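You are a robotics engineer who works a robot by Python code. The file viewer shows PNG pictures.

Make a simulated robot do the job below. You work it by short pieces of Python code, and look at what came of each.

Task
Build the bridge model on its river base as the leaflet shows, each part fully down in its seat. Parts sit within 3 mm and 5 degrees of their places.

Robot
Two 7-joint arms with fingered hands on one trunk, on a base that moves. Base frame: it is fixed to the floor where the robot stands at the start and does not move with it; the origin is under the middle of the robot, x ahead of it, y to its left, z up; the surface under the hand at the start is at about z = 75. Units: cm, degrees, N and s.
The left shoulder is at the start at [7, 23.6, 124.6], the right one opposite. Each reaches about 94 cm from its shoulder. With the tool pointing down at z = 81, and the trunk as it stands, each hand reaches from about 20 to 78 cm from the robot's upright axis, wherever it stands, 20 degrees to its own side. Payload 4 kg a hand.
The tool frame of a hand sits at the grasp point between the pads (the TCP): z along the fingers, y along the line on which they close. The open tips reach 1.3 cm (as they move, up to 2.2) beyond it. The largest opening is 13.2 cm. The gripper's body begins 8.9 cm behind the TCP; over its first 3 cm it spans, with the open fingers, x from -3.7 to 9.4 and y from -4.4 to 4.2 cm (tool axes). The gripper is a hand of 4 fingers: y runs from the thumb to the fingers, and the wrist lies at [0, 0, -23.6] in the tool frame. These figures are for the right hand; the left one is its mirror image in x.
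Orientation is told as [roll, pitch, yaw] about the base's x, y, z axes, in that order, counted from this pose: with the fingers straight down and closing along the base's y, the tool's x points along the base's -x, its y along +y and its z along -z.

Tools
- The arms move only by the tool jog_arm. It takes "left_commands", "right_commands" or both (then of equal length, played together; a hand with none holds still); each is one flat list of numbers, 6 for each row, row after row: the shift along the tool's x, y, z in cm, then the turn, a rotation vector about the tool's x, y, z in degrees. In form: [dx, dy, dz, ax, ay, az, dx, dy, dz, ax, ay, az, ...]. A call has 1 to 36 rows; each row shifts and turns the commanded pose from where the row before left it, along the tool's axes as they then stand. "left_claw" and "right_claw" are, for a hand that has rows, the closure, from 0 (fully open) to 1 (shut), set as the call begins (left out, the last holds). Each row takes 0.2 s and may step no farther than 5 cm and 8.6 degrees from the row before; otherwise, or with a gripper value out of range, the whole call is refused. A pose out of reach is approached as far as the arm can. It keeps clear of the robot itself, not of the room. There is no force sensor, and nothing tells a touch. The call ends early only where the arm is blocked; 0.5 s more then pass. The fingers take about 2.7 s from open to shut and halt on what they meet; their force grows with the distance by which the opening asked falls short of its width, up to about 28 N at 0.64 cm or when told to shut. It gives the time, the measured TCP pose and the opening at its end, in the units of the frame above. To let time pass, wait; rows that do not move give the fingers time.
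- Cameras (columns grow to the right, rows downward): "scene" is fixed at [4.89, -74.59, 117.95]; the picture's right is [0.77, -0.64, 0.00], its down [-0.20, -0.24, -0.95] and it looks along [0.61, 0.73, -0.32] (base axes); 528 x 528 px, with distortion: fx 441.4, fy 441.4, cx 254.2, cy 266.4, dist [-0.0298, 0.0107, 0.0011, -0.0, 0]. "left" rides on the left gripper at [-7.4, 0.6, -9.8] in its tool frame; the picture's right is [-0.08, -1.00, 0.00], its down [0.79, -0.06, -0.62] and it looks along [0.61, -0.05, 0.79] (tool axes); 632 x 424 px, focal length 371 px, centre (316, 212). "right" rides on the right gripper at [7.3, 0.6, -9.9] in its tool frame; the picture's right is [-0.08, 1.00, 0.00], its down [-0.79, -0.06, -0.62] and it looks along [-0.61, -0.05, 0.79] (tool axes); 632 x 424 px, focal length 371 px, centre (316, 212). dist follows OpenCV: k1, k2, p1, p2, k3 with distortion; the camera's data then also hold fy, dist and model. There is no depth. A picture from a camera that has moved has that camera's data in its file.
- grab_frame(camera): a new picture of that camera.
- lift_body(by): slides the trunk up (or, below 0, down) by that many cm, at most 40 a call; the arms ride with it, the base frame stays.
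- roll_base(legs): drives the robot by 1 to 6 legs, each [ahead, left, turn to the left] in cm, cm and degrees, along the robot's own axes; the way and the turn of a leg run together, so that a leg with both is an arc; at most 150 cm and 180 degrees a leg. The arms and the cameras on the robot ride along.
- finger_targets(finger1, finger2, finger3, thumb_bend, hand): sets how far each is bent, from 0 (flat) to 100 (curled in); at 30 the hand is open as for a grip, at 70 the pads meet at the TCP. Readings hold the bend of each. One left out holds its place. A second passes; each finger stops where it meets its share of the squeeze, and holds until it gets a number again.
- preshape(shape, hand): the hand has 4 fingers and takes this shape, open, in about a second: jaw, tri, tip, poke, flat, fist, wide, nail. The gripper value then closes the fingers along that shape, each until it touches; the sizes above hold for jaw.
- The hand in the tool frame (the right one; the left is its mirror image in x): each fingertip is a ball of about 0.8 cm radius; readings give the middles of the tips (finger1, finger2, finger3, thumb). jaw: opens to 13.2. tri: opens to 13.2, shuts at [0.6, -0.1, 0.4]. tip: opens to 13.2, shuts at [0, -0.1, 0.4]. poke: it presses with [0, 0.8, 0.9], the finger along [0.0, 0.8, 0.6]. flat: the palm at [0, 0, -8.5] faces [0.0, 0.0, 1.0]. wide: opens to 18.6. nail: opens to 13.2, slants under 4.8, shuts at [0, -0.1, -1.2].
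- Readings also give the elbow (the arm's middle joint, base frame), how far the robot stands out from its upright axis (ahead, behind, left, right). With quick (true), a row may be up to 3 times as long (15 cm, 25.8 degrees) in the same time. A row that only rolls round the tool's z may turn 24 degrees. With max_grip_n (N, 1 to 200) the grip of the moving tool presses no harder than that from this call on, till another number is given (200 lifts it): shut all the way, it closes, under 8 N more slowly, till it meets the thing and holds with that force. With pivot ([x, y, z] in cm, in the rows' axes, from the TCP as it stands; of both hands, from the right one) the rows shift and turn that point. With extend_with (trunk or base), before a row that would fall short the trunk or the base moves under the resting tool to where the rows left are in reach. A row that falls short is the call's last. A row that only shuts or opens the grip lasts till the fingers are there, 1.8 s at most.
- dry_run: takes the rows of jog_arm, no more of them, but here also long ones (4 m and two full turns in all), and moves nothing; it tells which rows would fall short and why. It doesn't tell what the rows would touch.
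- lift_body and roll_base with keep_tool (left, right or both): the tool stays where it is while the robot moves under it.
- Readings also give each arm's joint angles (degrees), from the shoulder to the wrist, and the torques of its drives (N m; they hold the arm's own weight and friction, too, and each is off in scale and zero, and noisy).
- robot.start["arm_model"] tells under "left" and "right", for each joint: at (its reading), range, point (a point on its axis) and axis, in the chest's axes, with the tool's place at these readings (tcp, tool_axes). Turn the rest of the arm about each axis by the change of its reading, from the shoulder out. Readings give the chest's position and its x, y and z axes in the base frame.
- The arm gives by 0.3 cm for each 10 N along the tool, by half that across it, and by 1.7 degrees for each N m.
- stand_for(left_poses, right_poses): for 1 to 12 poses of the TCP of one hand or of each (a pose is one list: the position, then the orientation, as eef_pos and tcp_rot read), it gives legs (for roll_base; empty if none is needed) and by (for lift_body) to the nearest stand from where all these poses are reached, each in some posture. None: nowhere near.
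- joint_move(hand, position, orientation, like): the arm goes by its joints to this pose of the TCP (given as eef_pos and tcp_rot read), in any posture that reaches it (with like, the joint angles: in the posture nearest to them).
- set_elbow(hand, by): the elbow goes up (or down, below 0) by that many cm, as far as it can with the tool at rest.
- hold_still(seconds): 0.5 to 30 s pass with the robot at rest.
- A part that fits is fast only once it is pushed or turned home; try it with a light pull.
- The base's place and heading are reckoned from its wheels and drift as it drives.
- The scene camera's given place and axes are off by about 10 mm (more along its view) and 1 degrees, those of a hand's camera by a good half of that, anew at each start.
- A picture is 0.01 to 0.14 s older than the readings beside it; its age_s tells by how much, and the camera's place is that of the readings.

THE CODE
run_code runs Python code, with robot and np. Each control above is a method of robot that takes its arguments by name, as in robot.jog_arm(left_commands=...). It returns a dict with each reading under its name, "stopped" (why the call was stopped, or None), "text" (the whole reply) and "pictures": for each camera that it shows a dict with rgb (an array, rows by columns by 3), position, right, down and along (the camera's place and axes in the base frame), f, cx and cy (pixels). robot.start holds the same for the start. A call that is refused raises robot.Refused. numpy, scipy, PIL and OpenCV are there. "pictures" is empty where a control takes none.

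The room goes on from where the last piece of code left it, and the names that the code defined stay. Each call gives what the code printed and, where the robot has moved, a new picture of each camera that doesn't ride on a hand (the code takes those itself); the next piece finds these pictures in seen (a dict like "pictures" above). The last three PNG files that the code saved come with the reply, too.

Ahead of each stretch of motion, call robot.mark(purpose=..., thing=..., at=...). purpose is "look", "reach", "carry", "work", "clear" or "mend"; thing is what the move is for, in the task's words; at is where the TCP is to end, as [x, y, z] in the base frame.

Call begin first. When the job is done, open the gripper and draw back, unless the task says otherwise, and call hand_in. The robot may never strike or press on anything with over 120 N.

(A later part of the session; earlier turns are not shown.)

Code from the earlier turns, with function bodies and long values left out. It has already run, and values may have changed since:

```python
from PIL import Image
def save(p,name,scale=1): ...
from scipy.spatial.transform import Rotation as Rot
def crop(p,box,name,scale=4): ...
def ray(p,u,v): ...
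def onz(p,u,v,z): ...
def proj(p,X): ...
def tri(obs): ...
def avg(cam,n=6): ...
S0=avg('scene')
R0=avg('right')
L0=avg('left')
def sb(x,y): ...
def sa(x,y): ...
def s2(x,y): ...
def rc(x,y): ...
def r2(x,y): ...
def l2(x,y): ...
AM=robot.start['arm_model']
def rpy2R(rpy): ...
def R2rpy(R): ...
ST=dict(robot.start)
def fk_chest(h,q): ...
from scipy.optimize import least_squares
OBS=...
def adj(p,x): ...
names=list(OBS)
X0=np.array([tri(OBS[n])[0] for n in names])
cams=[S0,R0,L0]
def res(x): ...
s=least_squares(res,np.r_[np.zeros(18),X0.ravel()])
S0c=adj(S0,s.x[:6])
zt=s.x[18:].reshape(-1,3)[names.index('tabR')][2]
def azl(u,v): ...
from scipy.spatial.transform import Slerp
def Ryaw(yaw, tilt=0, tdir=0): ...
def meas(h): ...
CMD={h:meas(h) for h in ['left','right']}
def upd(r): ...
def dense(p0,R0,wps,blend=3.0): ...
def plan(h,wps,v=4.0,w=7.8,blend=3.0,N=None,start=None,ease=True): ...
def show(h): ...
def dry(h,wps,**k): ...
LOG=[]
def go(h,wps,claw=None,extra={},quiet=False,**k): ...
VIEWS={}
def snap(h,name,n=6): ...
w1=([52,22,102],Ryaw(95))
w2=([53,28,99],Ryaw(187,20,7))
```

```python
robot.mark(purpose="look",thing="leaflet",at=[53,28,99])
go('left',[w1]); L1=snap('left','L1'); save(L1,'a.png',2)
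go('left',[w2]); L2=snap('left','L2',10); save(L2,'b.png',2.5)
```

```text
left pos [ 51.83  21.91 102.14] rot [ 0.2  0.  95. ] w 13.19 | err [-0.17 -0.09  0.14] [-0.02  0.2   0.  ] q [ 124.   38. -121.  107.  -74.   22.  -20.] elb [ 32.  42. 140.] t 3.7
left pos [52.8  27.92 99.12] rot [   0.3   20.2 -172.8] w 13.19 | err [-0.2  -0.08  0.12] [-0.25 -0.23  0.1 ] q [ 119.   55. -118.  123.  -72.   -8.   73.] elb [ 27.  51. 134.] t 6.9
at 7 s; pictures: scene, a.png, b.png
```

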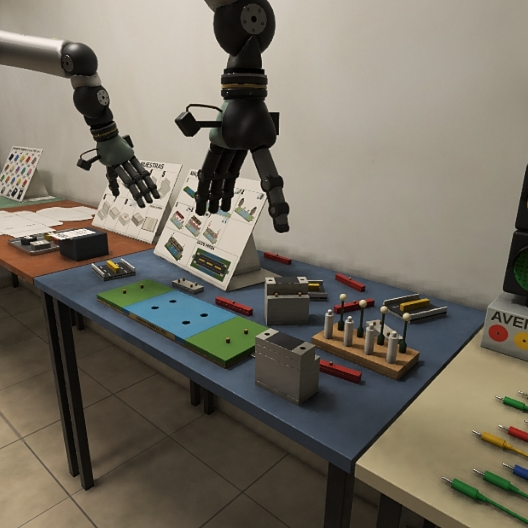

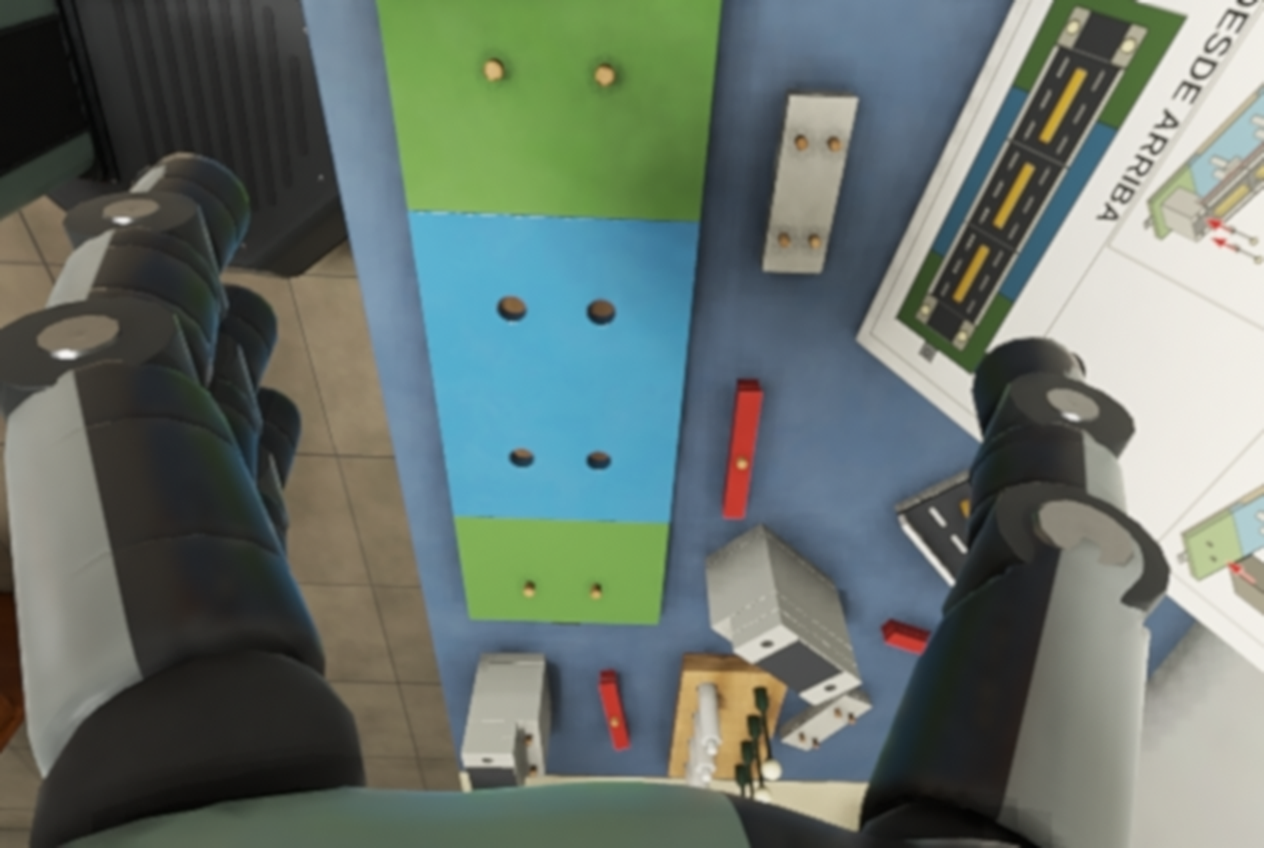

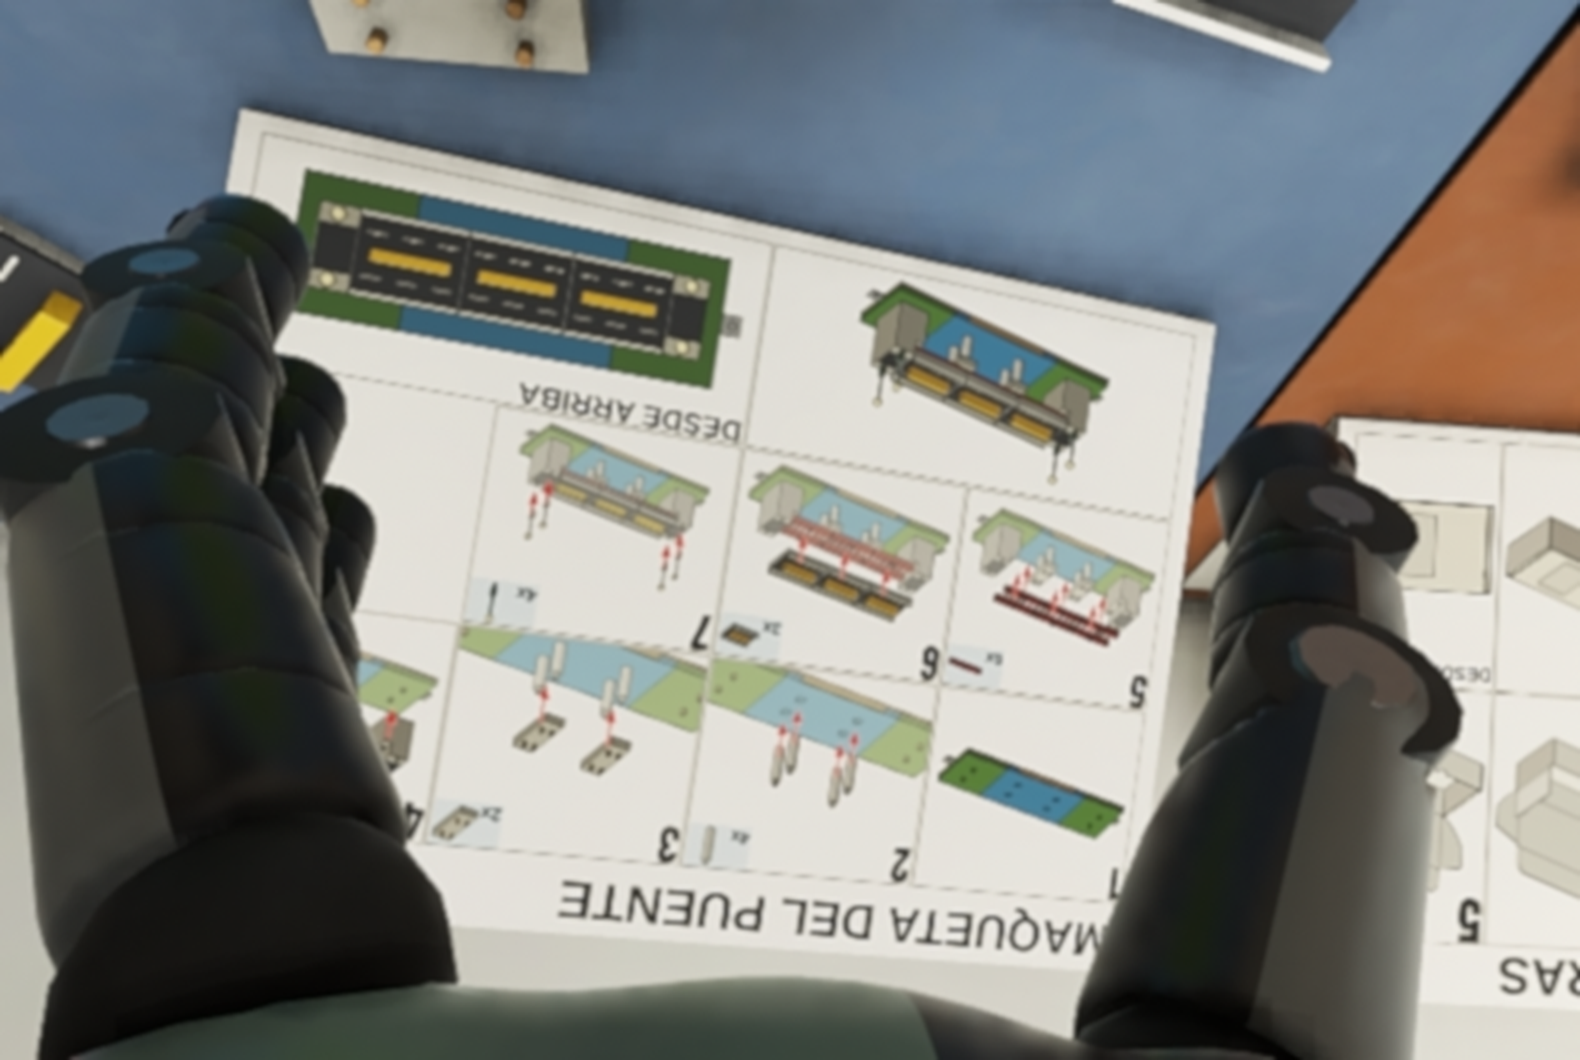

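```python
im=Image.fromarray(L2['rgb']).crop((85,35,495,385)).rotate(180).resize((410*4,350*4),Image.LANCZOS); im.save('a.png')
S1=snap('scene','S1'); crop(S1,(150,160,280,300),'b.png',7)
```

```text
at 7 s; pictures: a.png, b.png
```

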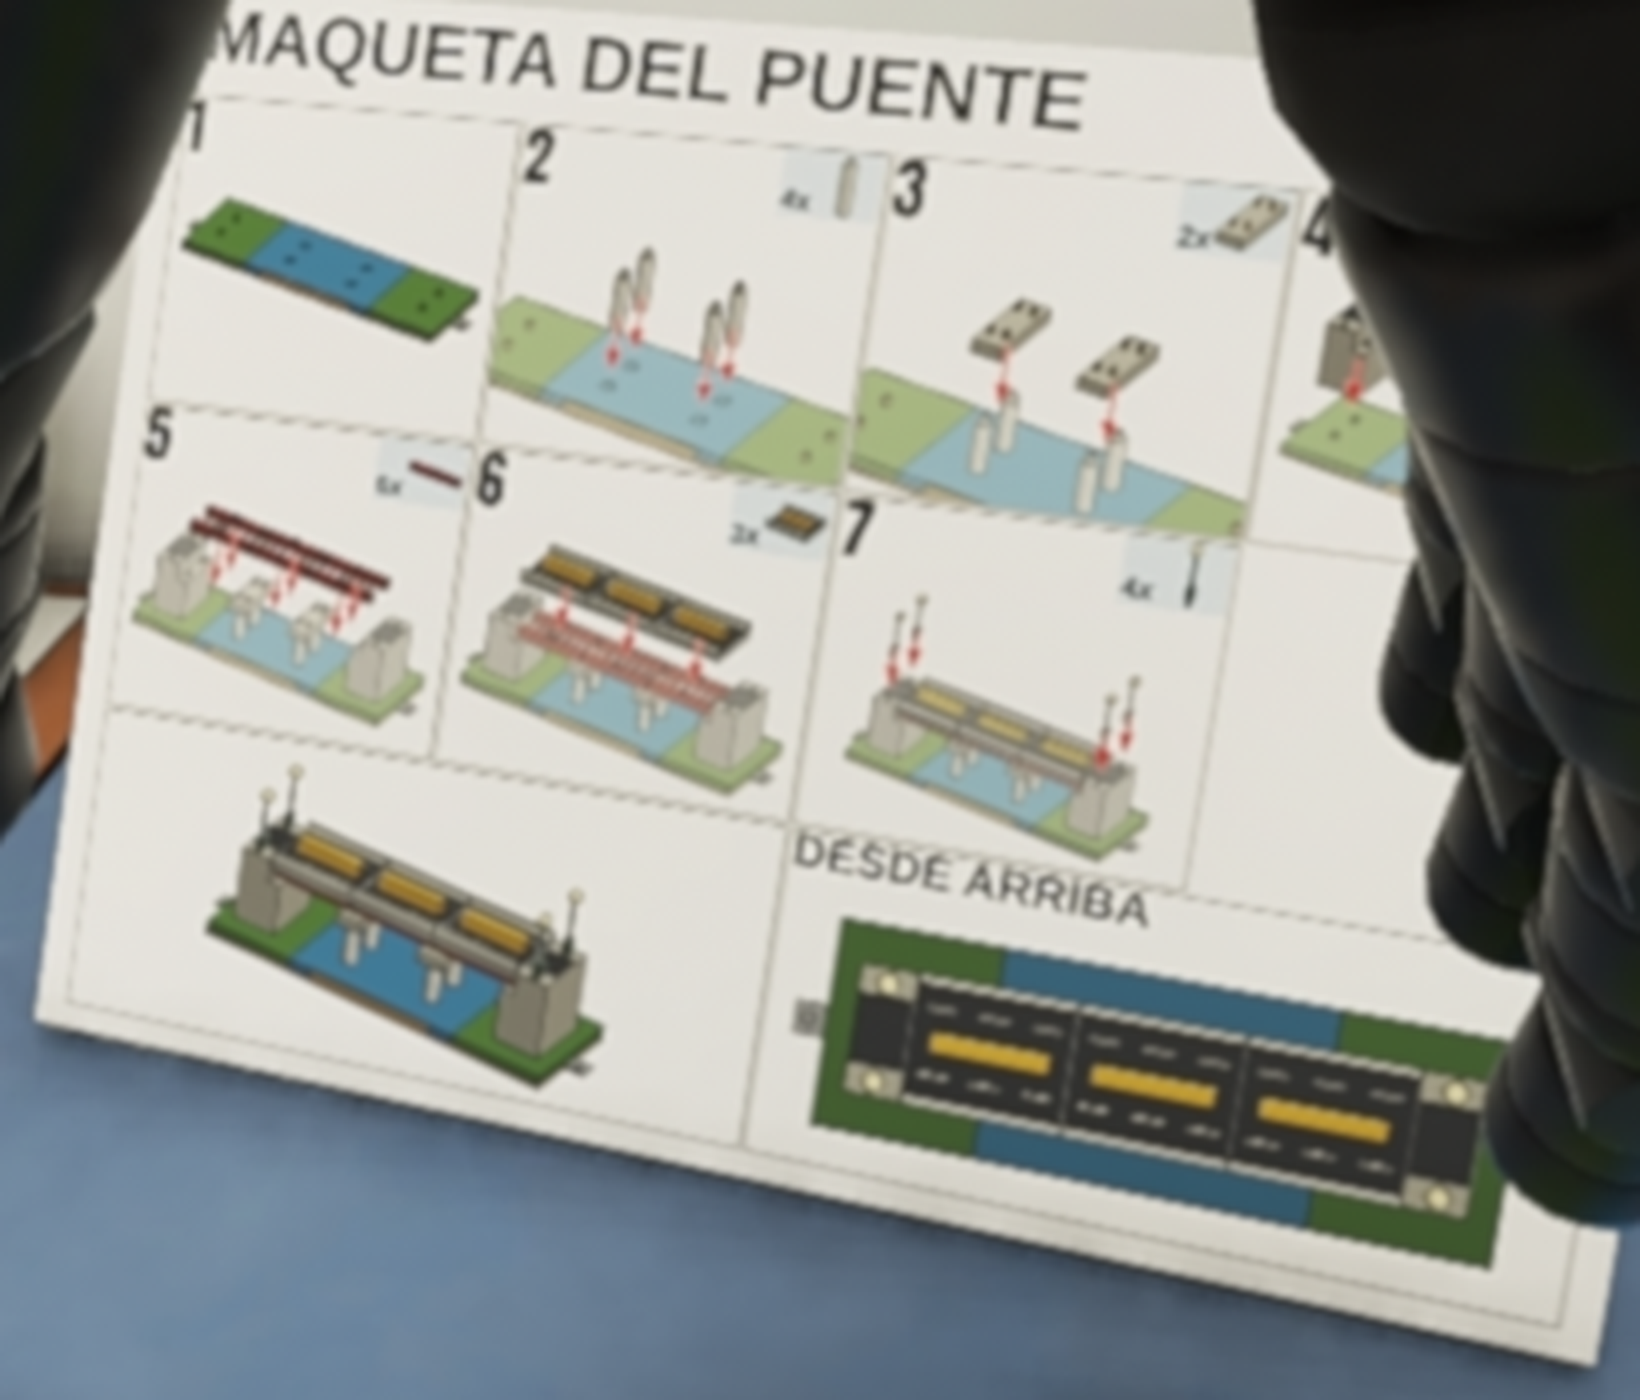

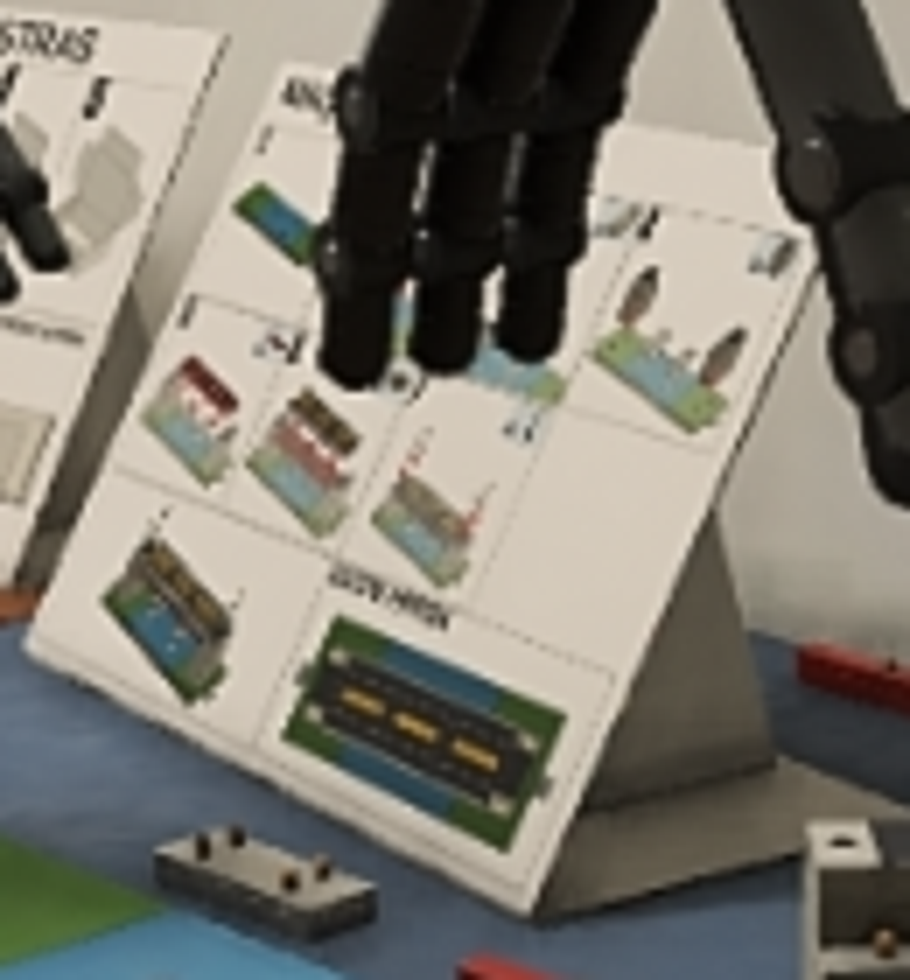

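```python
def dry_long(h,poses):
    p0,R0=CMD[h]; rows=[]
    for p,R in poses:
        p=np.array(p,float); rows.append(np.r_[R0.T@(p-p0),np.degrees(Rot.from_matrix(R0.T@R).as_rotvec())]); p0,R0=p,R
    try: return robot.dry_run(**{h+'_commands':np.array(rows).ravel().tolist()})['text'].split('\n'+h+' fingertips')[0]
    except robot.Refused as e: return 'REF '+str(e)
for dx in [22,26,30]:
    print('=== dx',dx)
    for n,ps in dict(fargirder=[([97-dx,-7.5,77],Ryaw(90))],fardeck=[([93-dx,-27,78],Ryaw(0))],
       brR97=[([50-dx,-10,95],Ryaw(97)),([48-dx,-10,83],Ryaw(97))],brM97=[([50-dx,-10,95],Ryaw(97)),([47-dx,2,83],Ryaw(97))],brL97=[([50-dx,-10,95],Ryaw(97)),([46-dx,13,83],Ryaw(97))],
       brM7=[([50-dx,-10,95],Ryaw(7)),([49-dx,8,82],Ryaw(7))],brL7=[([50-dx,-10,95],Ryaw(7)),([48-dx,21,84],Ryaw(7))],brR187=[([50-dx,-15,95],Ryaw(97)),([52-dx,-16,84],Ryaw(187))]).items():
        print(n,dry_long('right',ps))
```

```text
=== dx 22
fargirder right hand would fall short: row 1 (row 1: joint 1, 2 at its end (1 is at the shoulder); short by 30.1 cm and 57.0 degrees; the last pose is in reach with the trunk moved by -15.0 cm; with extend_with the robot looks for a place from which the rows are in reach)
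fardeck right hand would fall short: row 1 (row 1: joint 1, 2 at its end (1 is at the shoulder); short by 17.9 cm and 0.0 degrees; another posture of the arm reaches the last pose; with extend_with the robot looks for a place from which the rows are in reach)
brR97 right hand would fall short: row 1, 2 (row 1: joint 1, 4 at its end (1 is at the shoulder); short by 9.4 cm and 35.0 degrees; another posture of the arm reaches the last pose; with extend_with the robot looks for a place from which the rows are in reach)
brM97 right hand would fall short: row 1, 2 (row 1: joint 1, 4 at its end (1 is at the shoulder); short by 9.4 cm and 35.0 degrees; another posture of the arm reaches the last pose; with extend_with the robot looks for a place from which the rows are in reach)
brL97 right hand would fall short: row 1, 2 (row 1: joint 1, 4 at its end (1 is at the shoulder); short by 9.4 cm and 35.0 degrees; another posture of the arm reaches the last pose; with extend_with the robot looks for a place from which the rows are in reach)
brM7 right hand would fall short: row 1, 2 (row 1: joint 1, 4 at its end (1 is at the shoulder); short by 8.7 cm and 2.0 degrees; another posture of the arm reaches the last pose; with extend_with the robot looks for a place from which the rows are in reach)
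brL7 right hand would fall short: row 1, 2 (row 1: joint 1, 4 at its end (1 is at the shoulder); short by 8.7 cm and 2.0 degrees; the last pose is in reach with the trunk moved by -35.0 cm; with extend_with the robot looks for a place from which the rows are in reach)
brR187 right hand would fall short: row 1, 2 (row 1: joint 1, 4 at its end (1 is at the shoulder); short by 9.4 cm and 39.0 degrees; another posture of the arm reaches the last pose; with extend_with the robot looks for a place from which the rows are in reach)
=== dx 26
fargirder right hand would fall short: row 1 (row 1: joint 1, 2 at its end (1 is at the shoulder); short by 27.4 cm and 55.0 degrees; another posture of the arm reaches the last pose; with extend_with the robot looks for a place from which the rows are in reach)
fardeck right hand would fall short: row 1 (row 1: joint 1, 2 at its end (1 is at the shoulder); short by 14.7 cm and 0.0 degrees; another posture of the arm reaches the last pose; with extend_with the robot looks for a place from which the rows are in reach)
brR97 right hand would fall short: row 1, 2 (row 1: joint 1, 4, 5 at its end (1 is at the shoulder); short by 14.9 cm and 51.0 degrees; the last pose is in reach with the trunk moved by 5.0 cm; with extend_with the robot looks for a place from which the rows are in reach)
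brM97 right hand would fall short: row 1, 2 (row 1: joint 1, 4, 5 at its end (1 is at the shoulder); short by 14.9 cm and 51.0 degrees; another posture of the arm reaches the last pose; with extend_with the robot looks for a place from which the rows are in reach)
brL97 right hand would fall short: row 1, 2 (row 1: joint 1, 4, 5 at its end (1 is at the shoulder); short by 14.9 cm and 51.0 degrees; another posture of the arm reaches the last pose; with extend_with the robot looks for a place from which the rows are in reach)
brM7 right hand would fall short: row 1, 2 (row 1: joint 4 at its end (1 is at the shoulder); short by 15.4 cm and 4.0 degrees; another posture of the arm reaches the last pose; with extend_with the robot looks for a place from which the rows are in reach)
brL7 right hand would fall short: row 1, 2 (row 1: joint 4 at its end (1 is at the shoulder); short by 15.4 cm and 4.0 degrees; the last pose is in reach with the trunk moved by -35.0 cm; with extend_with the robot looks for a place from which the rows are in reach)
brR187 right hand would fall short: row 1, 2 (row 1: joint 4 at its end (1 is at the shoulder); short by 14.0 cm and 53.0 degrees; the last pose is in reach with the trunk moved by 5.0 cm; with extend_with the robot looks for a place from which the rows are in reach)
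=== dx 30
fargirder right hand would fall short: row 1 (row 1: joint 1, 2 at its end (1 is at the shoulder); short by 25.0 cm and 53.0 degrees; another posture of the arm reaches the last pose; with extend_with the robot looks for a place from which the rows are in reach)
fardeck right hand would fall short: row 1 (row 1: joint 1, 2 at its end (1 is at the shoulder); short by 11.9 cm and 0.0 degrees; another posture of the arm reaches the last pose; with extend_with the robot looks for a place from which the rows are in reach)
brR97 right hand would fall short: row 1, 2 (row 1: joint 4 at its end (1 is at the shoulder); short by 19.6 cm and 61.0 degrees; the last pose is in reach with the trunk moved by 5.0 cm; with extend_with the robot looks for a place from which the rows are in reach)
brM97 right hand would fall short: row 1, 2 (row 1: joint 4 at its end (1 is at the shoulder); short by 19.6 cm and 61.0 degrees; the last pose is in reach with the trunk moved by 5.0 cm; with extend_with the robot looks for a place from which the rows are in reach)
brL97 right hand would fall short: row 1, 2 (row 1: joint 4 at its end (1 is at the shoulder); short by 19.6 cm and 61.0 degrees; the last pose is in reach with the trunk moved by 5.0 cm; with extend_with the robot looks for a place from which the rows are in reach)
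brM7 right hand would fall short: row 1, 2 (row 1: joint 4 at its end (1 is at the shoulder); short by 19.7 cm and 4.0 degrees; another posture of the arm reaches the last pose; with extend_with the robot looks for a place from which the rows are in reach)
brL7 right hand would fall short: row 1, 2 (row 1: joint 4 at its end (1 is at the shoulder); short by 19.7 cm and 4.0 degrees; the last pose is in reach with the trunk moved by -55.0 cm; with extend_with the robot looks for a place from which the rows are in reach)
brR187 right hand would fall short: row 1, 2 (row 1: joint 4 at its end (1 is at the shoulder); short by 18.0 cm and 61.0 degrees; the last pose is in reach with the trunk moved by 5.0 cm; with extend_with the robot looks for a place from which the rows are in reach)
at 7 s; pictures: scene
```

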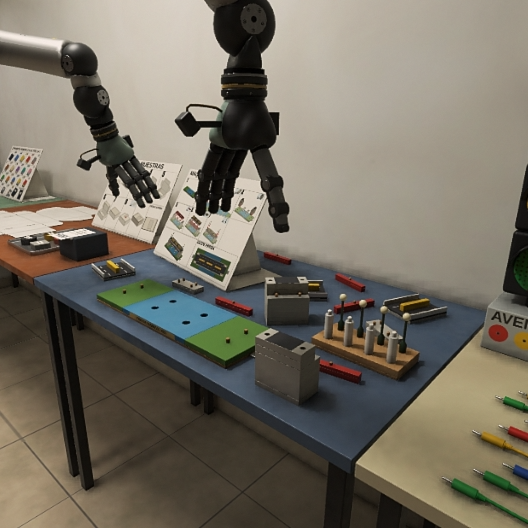

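```python
def rodr(a,t):
    K=np.array([[0,-a[2],a[1]],[a[2],0,-a[0]],[-a[1],a[0],0]]); return np.eye(3)+np.sin(t)*K+(1-np.cos(t))*K@K
AX={h:np.array(AM[h]['axis'])/np.linalg.norm(AM[h]['axis'],axis=1)[:,None] for h in AM}
PT={h:np.array(AM[h]['point']) for h in AM}
def fk(h,q):
    m=AM[h]; R=np.eye(3); t=np.zeros(3); pts=np.zeros((7,3));axs=np.zeros((7,3))
    for i in range(7):
        a=AX[h][i];p=PT[h][i]; pts[i]=R@p+t; axs[i]=R@a
        Ri=rodr(a,np.radians(q[i]-m['at'][i])); t=t+R@(p-Ri@p); R=R@Ri
    return R@np.array(m['tcp'])+t, R@np.array(m['tool_axes']).T, pts,axs
def jac(h,q):
    p,R,pts,axs=fk(h,q); J=np.r_[np.cross(axs,p-pts).T,axs.T*30]; return p,R,J,pts
def err6(p,R,pt,Rt): return np.r_[pt-p,30*Rot.from_matrix(Rt@R.T).as_rotvec()]
LIM={h:np.array(AM[h]['range']) for h in AM}
def ik(h,pt,Rt,q0,it=40,lim=False):
    q=np.array(q0,float)
    for i in range(it):
        p,R,J,pts=jac(h,q); e=err6(p,R,pt,Rt)
        if np.linalg.norm(e)<0.02: return q,True
        dq=J.T@np.linalg.solve(J@J.T+0.5*np.eye(6),e); dq=np.degrees(dq); dq*=min(1,20/np.abs(dq).max()); q+=dq
    return q,False
def swivel(h,q):
    p,R,pts,_=fk(h,q); s,e,w=pts[1],pts[3],pts[5]; n=(w-s)/np.linalg.norm(w-s)
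    up=np.array([0,0,1.])-n*n[2];up/=np.linalg.norm(up); out=np.cross(n,up)*(1 if h=='right' else -1)
    return np.degrees(np.arctan2((e-s)@out,(e-s)@up))
def margin(h,q): return np.minimum(q-LIM[h][:,0],LIM[h][:,1]-q)
def manifold(h,pt,Rt,q0,step=6,n=90):
    q,ok=ik(h,pt,Rt,q0,80)
    if not ok: return []
    out=[q.copy()]
    for sg in (1,-1):
        qq=q.copy();prev=None
        for i in range(n):
            _,_,J,_=jac(h,qq); v=np.linalg.svd(J)[2][-1]
            v=v*sg*np.sign(v[2]) if prev is None else v*np.sign(v@prev)
            prev=v; qq,ok=ik(h,pt,Rt,qq+v*step,10)
            if not ok or margin(h,qq)[:6].min()<-35: break
            out.append(qq.copy())
    return out
def best(h,pw,Rt,dx,dz,seed,dy=0):
    pt=np.array(pw,float)-[dx+0.75,dy,124.5+dz]
    ms=manifold(h,pt,Rt,seed)
    ms=[q for q in ms if margin(h,q).min()>0]
    if not ms: return 'none'
    sw=[swivel(h,q) for q in ms]; b=max(ms,key=lambda q:margin(h,q).min())
    return 'sw %4.0f..%4.0f best %3.0f m %2.0f q %s'%(min(sw),max(sw),swivel(h,b),margin(h,b).min(),b.round(0))
print(swivel('right',ST['right_joint angles']),swivel('left',ST['left_joint angles']))
seedUp=[110,35,-110,100,-60,20,60]; seedDn=[10,20,0,90,0,-80,0]
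print(fk('right',seedUp)[:2],fk('right',seedDn)[:2])
KP=dict(fargirder=([97,-7.5,77],Ryaw(90)),fardeck=([93,-27,78],Ryaw(0)),col=([67,-33,81],Ryaw(50)),brR97=([51,-8,83],Ryaw(97)),brL97=([46,13,83],Ryaw(97)),brMhi=([49,3,95],Ryaw(97)),brM7=([49,8,82],Ryaw(7)),brL7=([48,21,84],Ryaw(7)),abA=([49,-31,84],Ryaw(100)))
for dx,dz in [(18,0),(26,0),(26,10),(30,0),(30,10),(30,-8)]:
    print('== ',dx,dz)
    for n,(p,R) in KP.items(): print('%10s'%n,best('right',p,R,dx,dz,seedUp))
```

```text
42.90050768192273 65.4609409094145
(array([ 55.32,  -9.26, -24.36]), array([[-0.98, -0.17,  0.04],
       [-0.15,  0.94,  0.32],
       [-0.1 ,  0.31, -0.95]])) (array([ 59.18, -44.43, -48.86]), array([[ 0.06,  0.94,  0.33],
       [ 0.94,  0.06, -0.34],
       [-0.34,  0.34, -0.88]]))
==  18 0
 fargirder none
   fardeck none
       col sw   44..  81 best  58 m 22 q [  96.   53. -123.  102.  -62.   -2.   -2.]
     brR97 sw   27..  77 best  63 m 15 q [  93.   20. -116.  129.  -68.  -13.    9.]
     brL97 sw   49..  77 best  69 m  7 q [  88.  -16. -108.  104.  -74.   -6.   22.]
     brMhi sw    4..  70 best  55 m 17 q [ 113.    2. -105.  127.  -65.   10.   27.]
      brM7 sw   31..  78 best  63 m 15 q [  92.   -8. -113.  110.  -67.   -6.  109.]
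      brL7 none
       abA sw   55..  75 best  70 m  5 q [  79.   74. -101.  139.  -78.  -18.  -37.]
==  26 0
 fargirder none
   fardeck sw -180.. 180 best  39 m 22 q [  86.   19. -122.   46.  -62.   20.   33.]
       col sw   49..  81 best  59 m 20 q [  99.   62. -127.  118.  -62.   -9.    3.]
     brR97 sw   18..  73 best  70 m  4 q [  86.   15. -113.  140.  -77.  -20.   26.]
     brL97 sw   73..  77 best  77 m  1 q [  82.  -22. -105.  110.  -81.  -12.   35.]
     brMhi sw    8..  71 best  64 m  8 q [105.  -4. -95. 136. -75.   6.  43.]
      brM7 sw   48..  77 best  69 m  9 q [  88.  -14. -111.  118.  -72.  -11.  123.]
      brL7 none
       abA none
==  26 10
 fargirder none
   fardeck sw  -94..  10 best -14 m 10 q [  71.    5. -137.   18.  -50.   35.   34.]
       col sw   41..  96 best  60 m 29 q [  77.   58. -116.  106.  -55.  -16.   -6.]
     brR97 sw   39..  89 best  71 m 18 q [  76.   15. -124.  126.  -66.  -32.   11.]
     brL97 sw   77..  90 best  86 m  4 q [  65.  -19. -114.   98.  -78.  -25.   22.]
     brMhi sw   33..  76 best  64 m 14 q [  95.   -8. -111.  129.  -70.  -10.   37.]
      brM7 sw   58..  91 best  79 m 12 q [  71.  -11. -118.  105.  -71.  -24.  110.]
      brL7 none
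       abA sw   46..  87 best  77 m  9 q [ -0.  71. -40. 135. -74. -41. -55.]
==  30 0
 fargirder sw  -68..  21 best  20 m 16 q [  82.   -7. -129.   30.  -61.   28.  -43.]
   fardeck sw -180.. 180 best  46 m 24 q [  89.   27. -123.   64.  -59.   14.   42.]
       col sw   51..  81 best  60 m 19 q [  98.   66. -127.  125.  -64.  -13.    4.]
     brR97 none
     brL97 none
     brMhi sw   12..  72 best  68 m  4 q [101.  -9. -91. 140. -79.   5.  52.]
      brM7 sw   57..  78 best  74 m  6 q [  83.  -17. -110.  120.  -77.  -14.  130.]
      brL7 none
       abA none
==  30 10
 fargirder none
   fardeck sw -180.. 179 best 160 m 32 q [ 36.   9.   1.  48. -50. -81. -46.]
       col sw   42..  95 best  60 m 30 q [  75.   63. -117.  112.  -54.  -21.   -5.]
     brR97 sw   43..  90 best  75 m 15 q [  73.   12. -125.  129.  -69.  -37.   19.]
     brL97 sw   88..  93 best  88 m  1 q [  63.  -22. -115.  100.  -80.  -27.   29.]
     brMhi sw   42..  73 best  65 m 10 q [  93.  -13. -110.  133.  -72.  -12.   46.]
      brM7 sw   68..  94 best  81 m  8 q [  69.  -15. -120.  107.  -73.  -26.  117.]
      brL7 none
       abA sw   43..  87 best  80 m  6 q [-27.  66. -15. 138. -77. -47. -60.]
==  30 -8
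 fargirder sw -180.. 180 best  33 m 20 q [  93.   -1. -127.   46.  -64.   28.  -38.]
   fardeck sw   32..  70 best  46 m 21 q [ 100.   29. -126.   72.  -63.   18.   45.]
       col sw   56..  75 best  63 m 12 q [ 117.   68. -132.  132.  -71.   -3.   10.]
     brR97 none
     brL97 none
     brMhi sw    6..  68 best  64 m  3 q [113.  -5. -79. 141. -77.  21.  53.]
      brM7 sw   41..  73 best  69 m  6 q [ 96. -17. -99. 127. -78.  -2. 137.]
      brL7 none
       abA none
at 7 s; pictures: none, as the robot has not moved
```

```python
def camtool(p):
    t,R=p['tcp']; q=dict(p); q['position']=R.T@(p['position']-t)
    for k in ['right','down','along']: q[k]=R.T@p[k]
    return q
ct=camtool(R0); print(ct['position'],ct['right'],ct['down'],ct['along'])
for n,(u,v),x in [('thumb d',(97,413),1.0),('thumb p',(50,567),1.1),('f1 d',(1155,193),3.3),('f1 p',(1235,335),3.4)]:
    o,d=ray(ct,*r2(u,v)[1:]); print(n,o+d*(x-o[0])/d[0])
print(proj(ct,R0['tips'])*2)
crop(S0,(170,60,310,240),'a.png',6)
def bestm(h,pw,Rt,stand,seed):
    dx,dy,hd,dz=stand; Rb=Rot.from_euler('z',hd,degrees=True).as_matrix()
    pt=Rb.T@(np.array(pw,float)-[dx,dy,124.5+dz])-[0.75,0,0]
    ms=manifold(h,pt,Rb.T@Rt,seed,step=8,n=25)
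    ms=[q for q in ms if q[0]>40 and q[1]<90]
    if not ms: return -99,None
    b=max(ms,key=lambda q:margin(h,q).min()); return margin(h,b).min(),b
KP=dict(col=([68,-39,81],Ryaw(50)),capR=([77,-33,77],Ryaw(60)),hole=([47,8,82],Ryaw(50)),cap7=([49,8,82],Ryaw(7)),abA=([49,-31,83],Ryaw(100)),abL=([48,21,85],Ryaw(7)),abLhi=([48,21,92],Ryaw(7)),abR187=([52,-16,85],Ryaw(187)),abB=([69,-12,83],Ryaw(-35)),abB2=([69,-12,83],Ryaw(145)))
print(list(KP))
for st in [(10,0,0,0),(12,0,7,0),(14,2,7,0),(14,2,7,6),(15,5,7,0),(18,5,7,5),(12,4,0,0)]:
    print(st,[round(bestm('right',p,R,st,seedUp)[0]) for p,R in KP.values()])
```

```text
[ 7.19  0.56 -9.83] [-0.08  1.    0.  ] [-0.79 -0.06 -0.61] [-0.61 -0.05  0.79]
thumb d [ 1.   -8.12 -0.79]
thumb p [ 1.1  -6.71 -4.04]
f1 d [ 3.3   6.82 -0.74]
f1 p [ 3.4   5.62 -4.17]
[[1130.28  226.35]
 [1078.47  360.42]
 [1039.    466.89]
 [ 199.93  417.38]]
['col', 'capR', 'hole', 'cap7', 'abA', 'abL', 'abLhi', 'abR187', 'abB', 'abB2']
(10, 0, 0, 0) [22, 23, 17, 18, 18, 0, 0, 22, 22, 24]
(12, 0, 7, 0) [20, 23, 22, 23, 12, 7, 7, 14, 22, 22]
(14, 2, 7, 0) [20, 24, 22, 23, 10, 9, 9, 10, 22, 22]
(14, 2, 7, 6) [26, 28, 23, 24, 17, 9, 9, 17, 24, 25]
(15, 5, 7, 0) [20, 24, 22, 24, -99, 12, 13, 8, 23, 22]
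(18, 5, 7, 5) [25, 29, 23, 23, -99, 10, 10, 9, 23, 23]
(12, 4, 0, 0) [22, 24, 21, 22, 17, 6, 6, 18, 23, 23]
at 7 s; pictures: a.png
```

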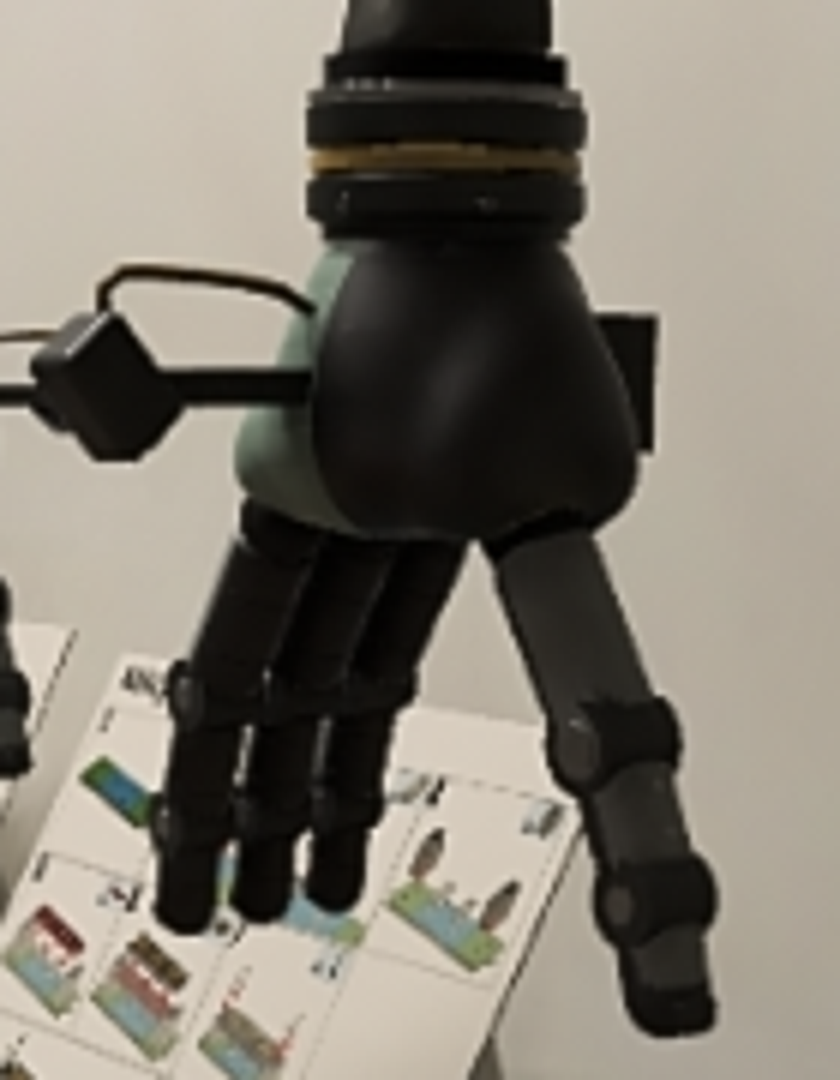

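```python
for p in VIEWS.values(): p['epoch']=0
EPOCH=1
_snap=snap
def snap(h,name,n=6):
    p=_snap(h,name,n); p['epoch']=EPOCH; return p
def sync():
    for h in CMD: CMD[h]=meas(h)
robot.mark(purpose="reach",thing="first column",at=[63,-25,95])
r=upd(robot.roll_base(legs=[[14,1,7]])); sync(); print(r['stopped'],ST['robot x, y, heading'],ST['chest position']); show('right');show('left')
m,q=bestm('right',[63,-25,95],Ryaw(56),(*ST['robot x, y, heading'],0),seedUp); print(m,q)
R1=snap('right','R1'); save(R1,'a.png',2)
L3=snap('left','L3'); save(L3,'b.png',1.5)
```

```text
None [14.04, 1.59, 6.9] [14.49, 1.98, 124.38]
right pos [ 60.73 -21.05 104.84] rot [0.  0.2 6.9] w 13.21 | err [0. 0. 0.] [0. 0. 0.] q [-26. 139.  29. 126. -56.  29.  69.] elb [ 41. -40. 147.] t 8.9
left pos [63.15 36.08 99.17] rot [   0.1   20.2 -166.1] w 13.19 | err [0. 0. 0.] [0. 0. 0.] q [ 119.   55. -118.  123.  -72.   -8.   73.] elb [ 35.  55. 134.] t 8.9
12.087920679825828 [ 126.52   55.46 -134.91  118.99  -68.83   11.04    8.5 ]
at 9 s; pictures: scene, a.png, b.png
```

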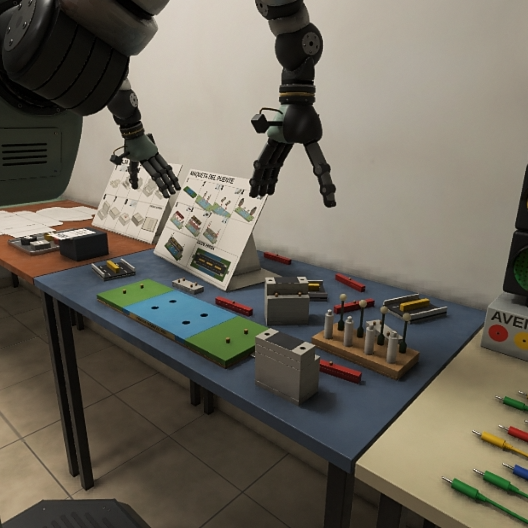

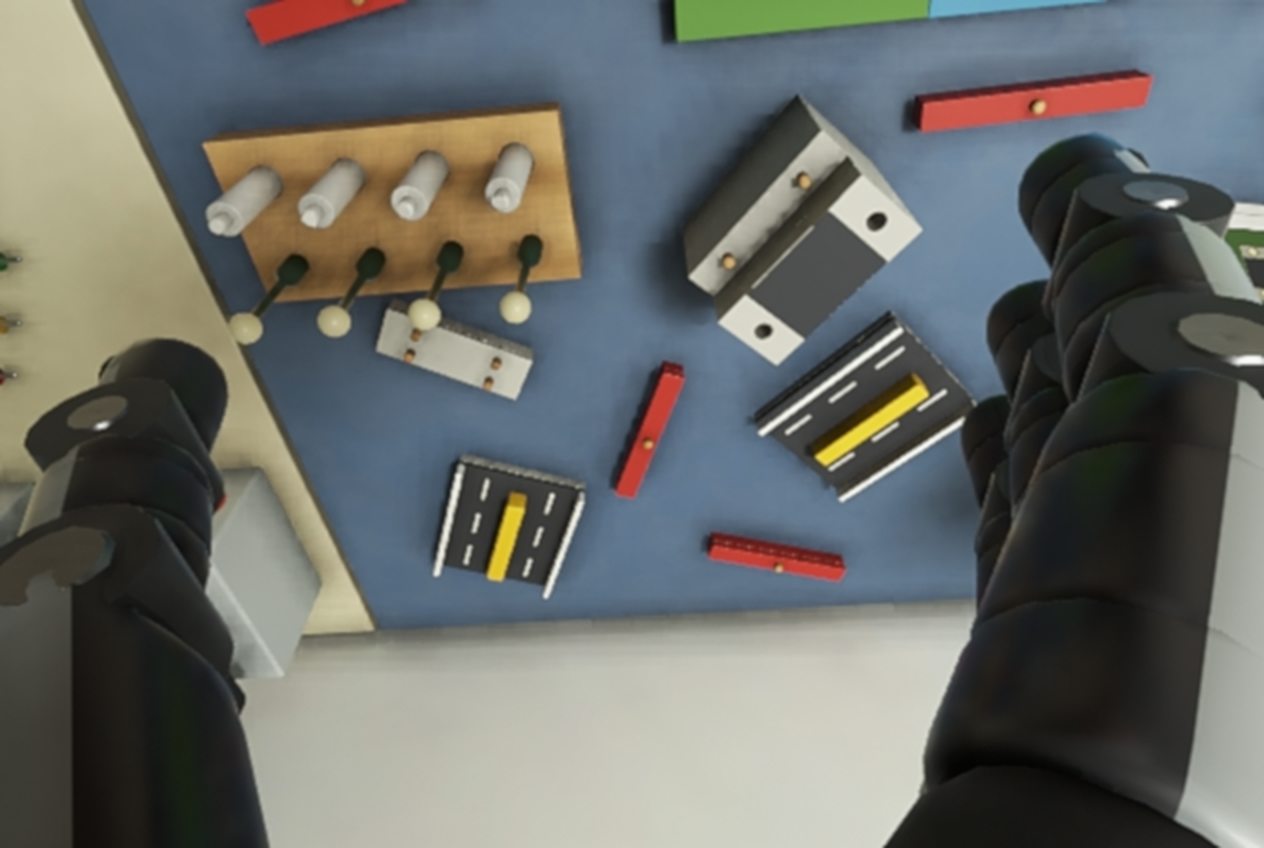

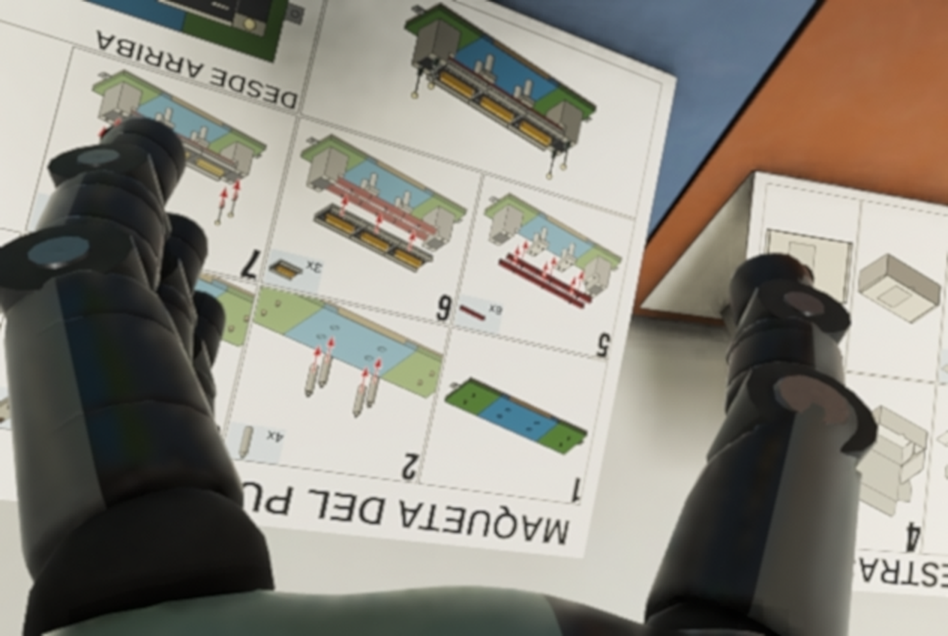

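```python
Image.fromarray(L3['rgb']).crop((130,0,450,330)).rotate(180).resize((1280,1320),Image.LANCZOS).save('c.png')
r=upd(robot.preshape(shape='tri',hand='right')); print(ST['right_fingertips'],ST['right_bend'])
try:
    r=upd(robot.joint_move(hand='right',position=[63,-25,95],orientation=[0,0,56],like=[120,55,-128,119,-70,8,8])); CMD['right']=(np.array([63,-25,95.]),Ryaw(56)); print(r['stopped']); show('right')
except robot.Refused as e: print(e)
R2=snap('right','R2'); save(R2,'a.png',2)
S2=snap('scene','S2'); crop(S2,(220,120,460,400),'b.png',4)
```

```text
[[2.3, 7.46, 0.45], [-0.02, 7.39, 0.45], [-2.36, 9.86, -0.93], [0.02, -7.64, 0.4]] [30.0, 30.0, 5.0, 28.0]
None
right pos [ 63.1  -25.01  95.01] rot [ 0.2 -0.1 56. ] w 13.22 | err [ 0.1  -0.01  0.01] [0.19 0.11 0.  ] q [ 122.   58. -127.  119.  -74.   10.    7.] elb [ 45. -47. 133.] t 16.5
at 17 s; pictures: scene, c.png, a.png, b.png
```

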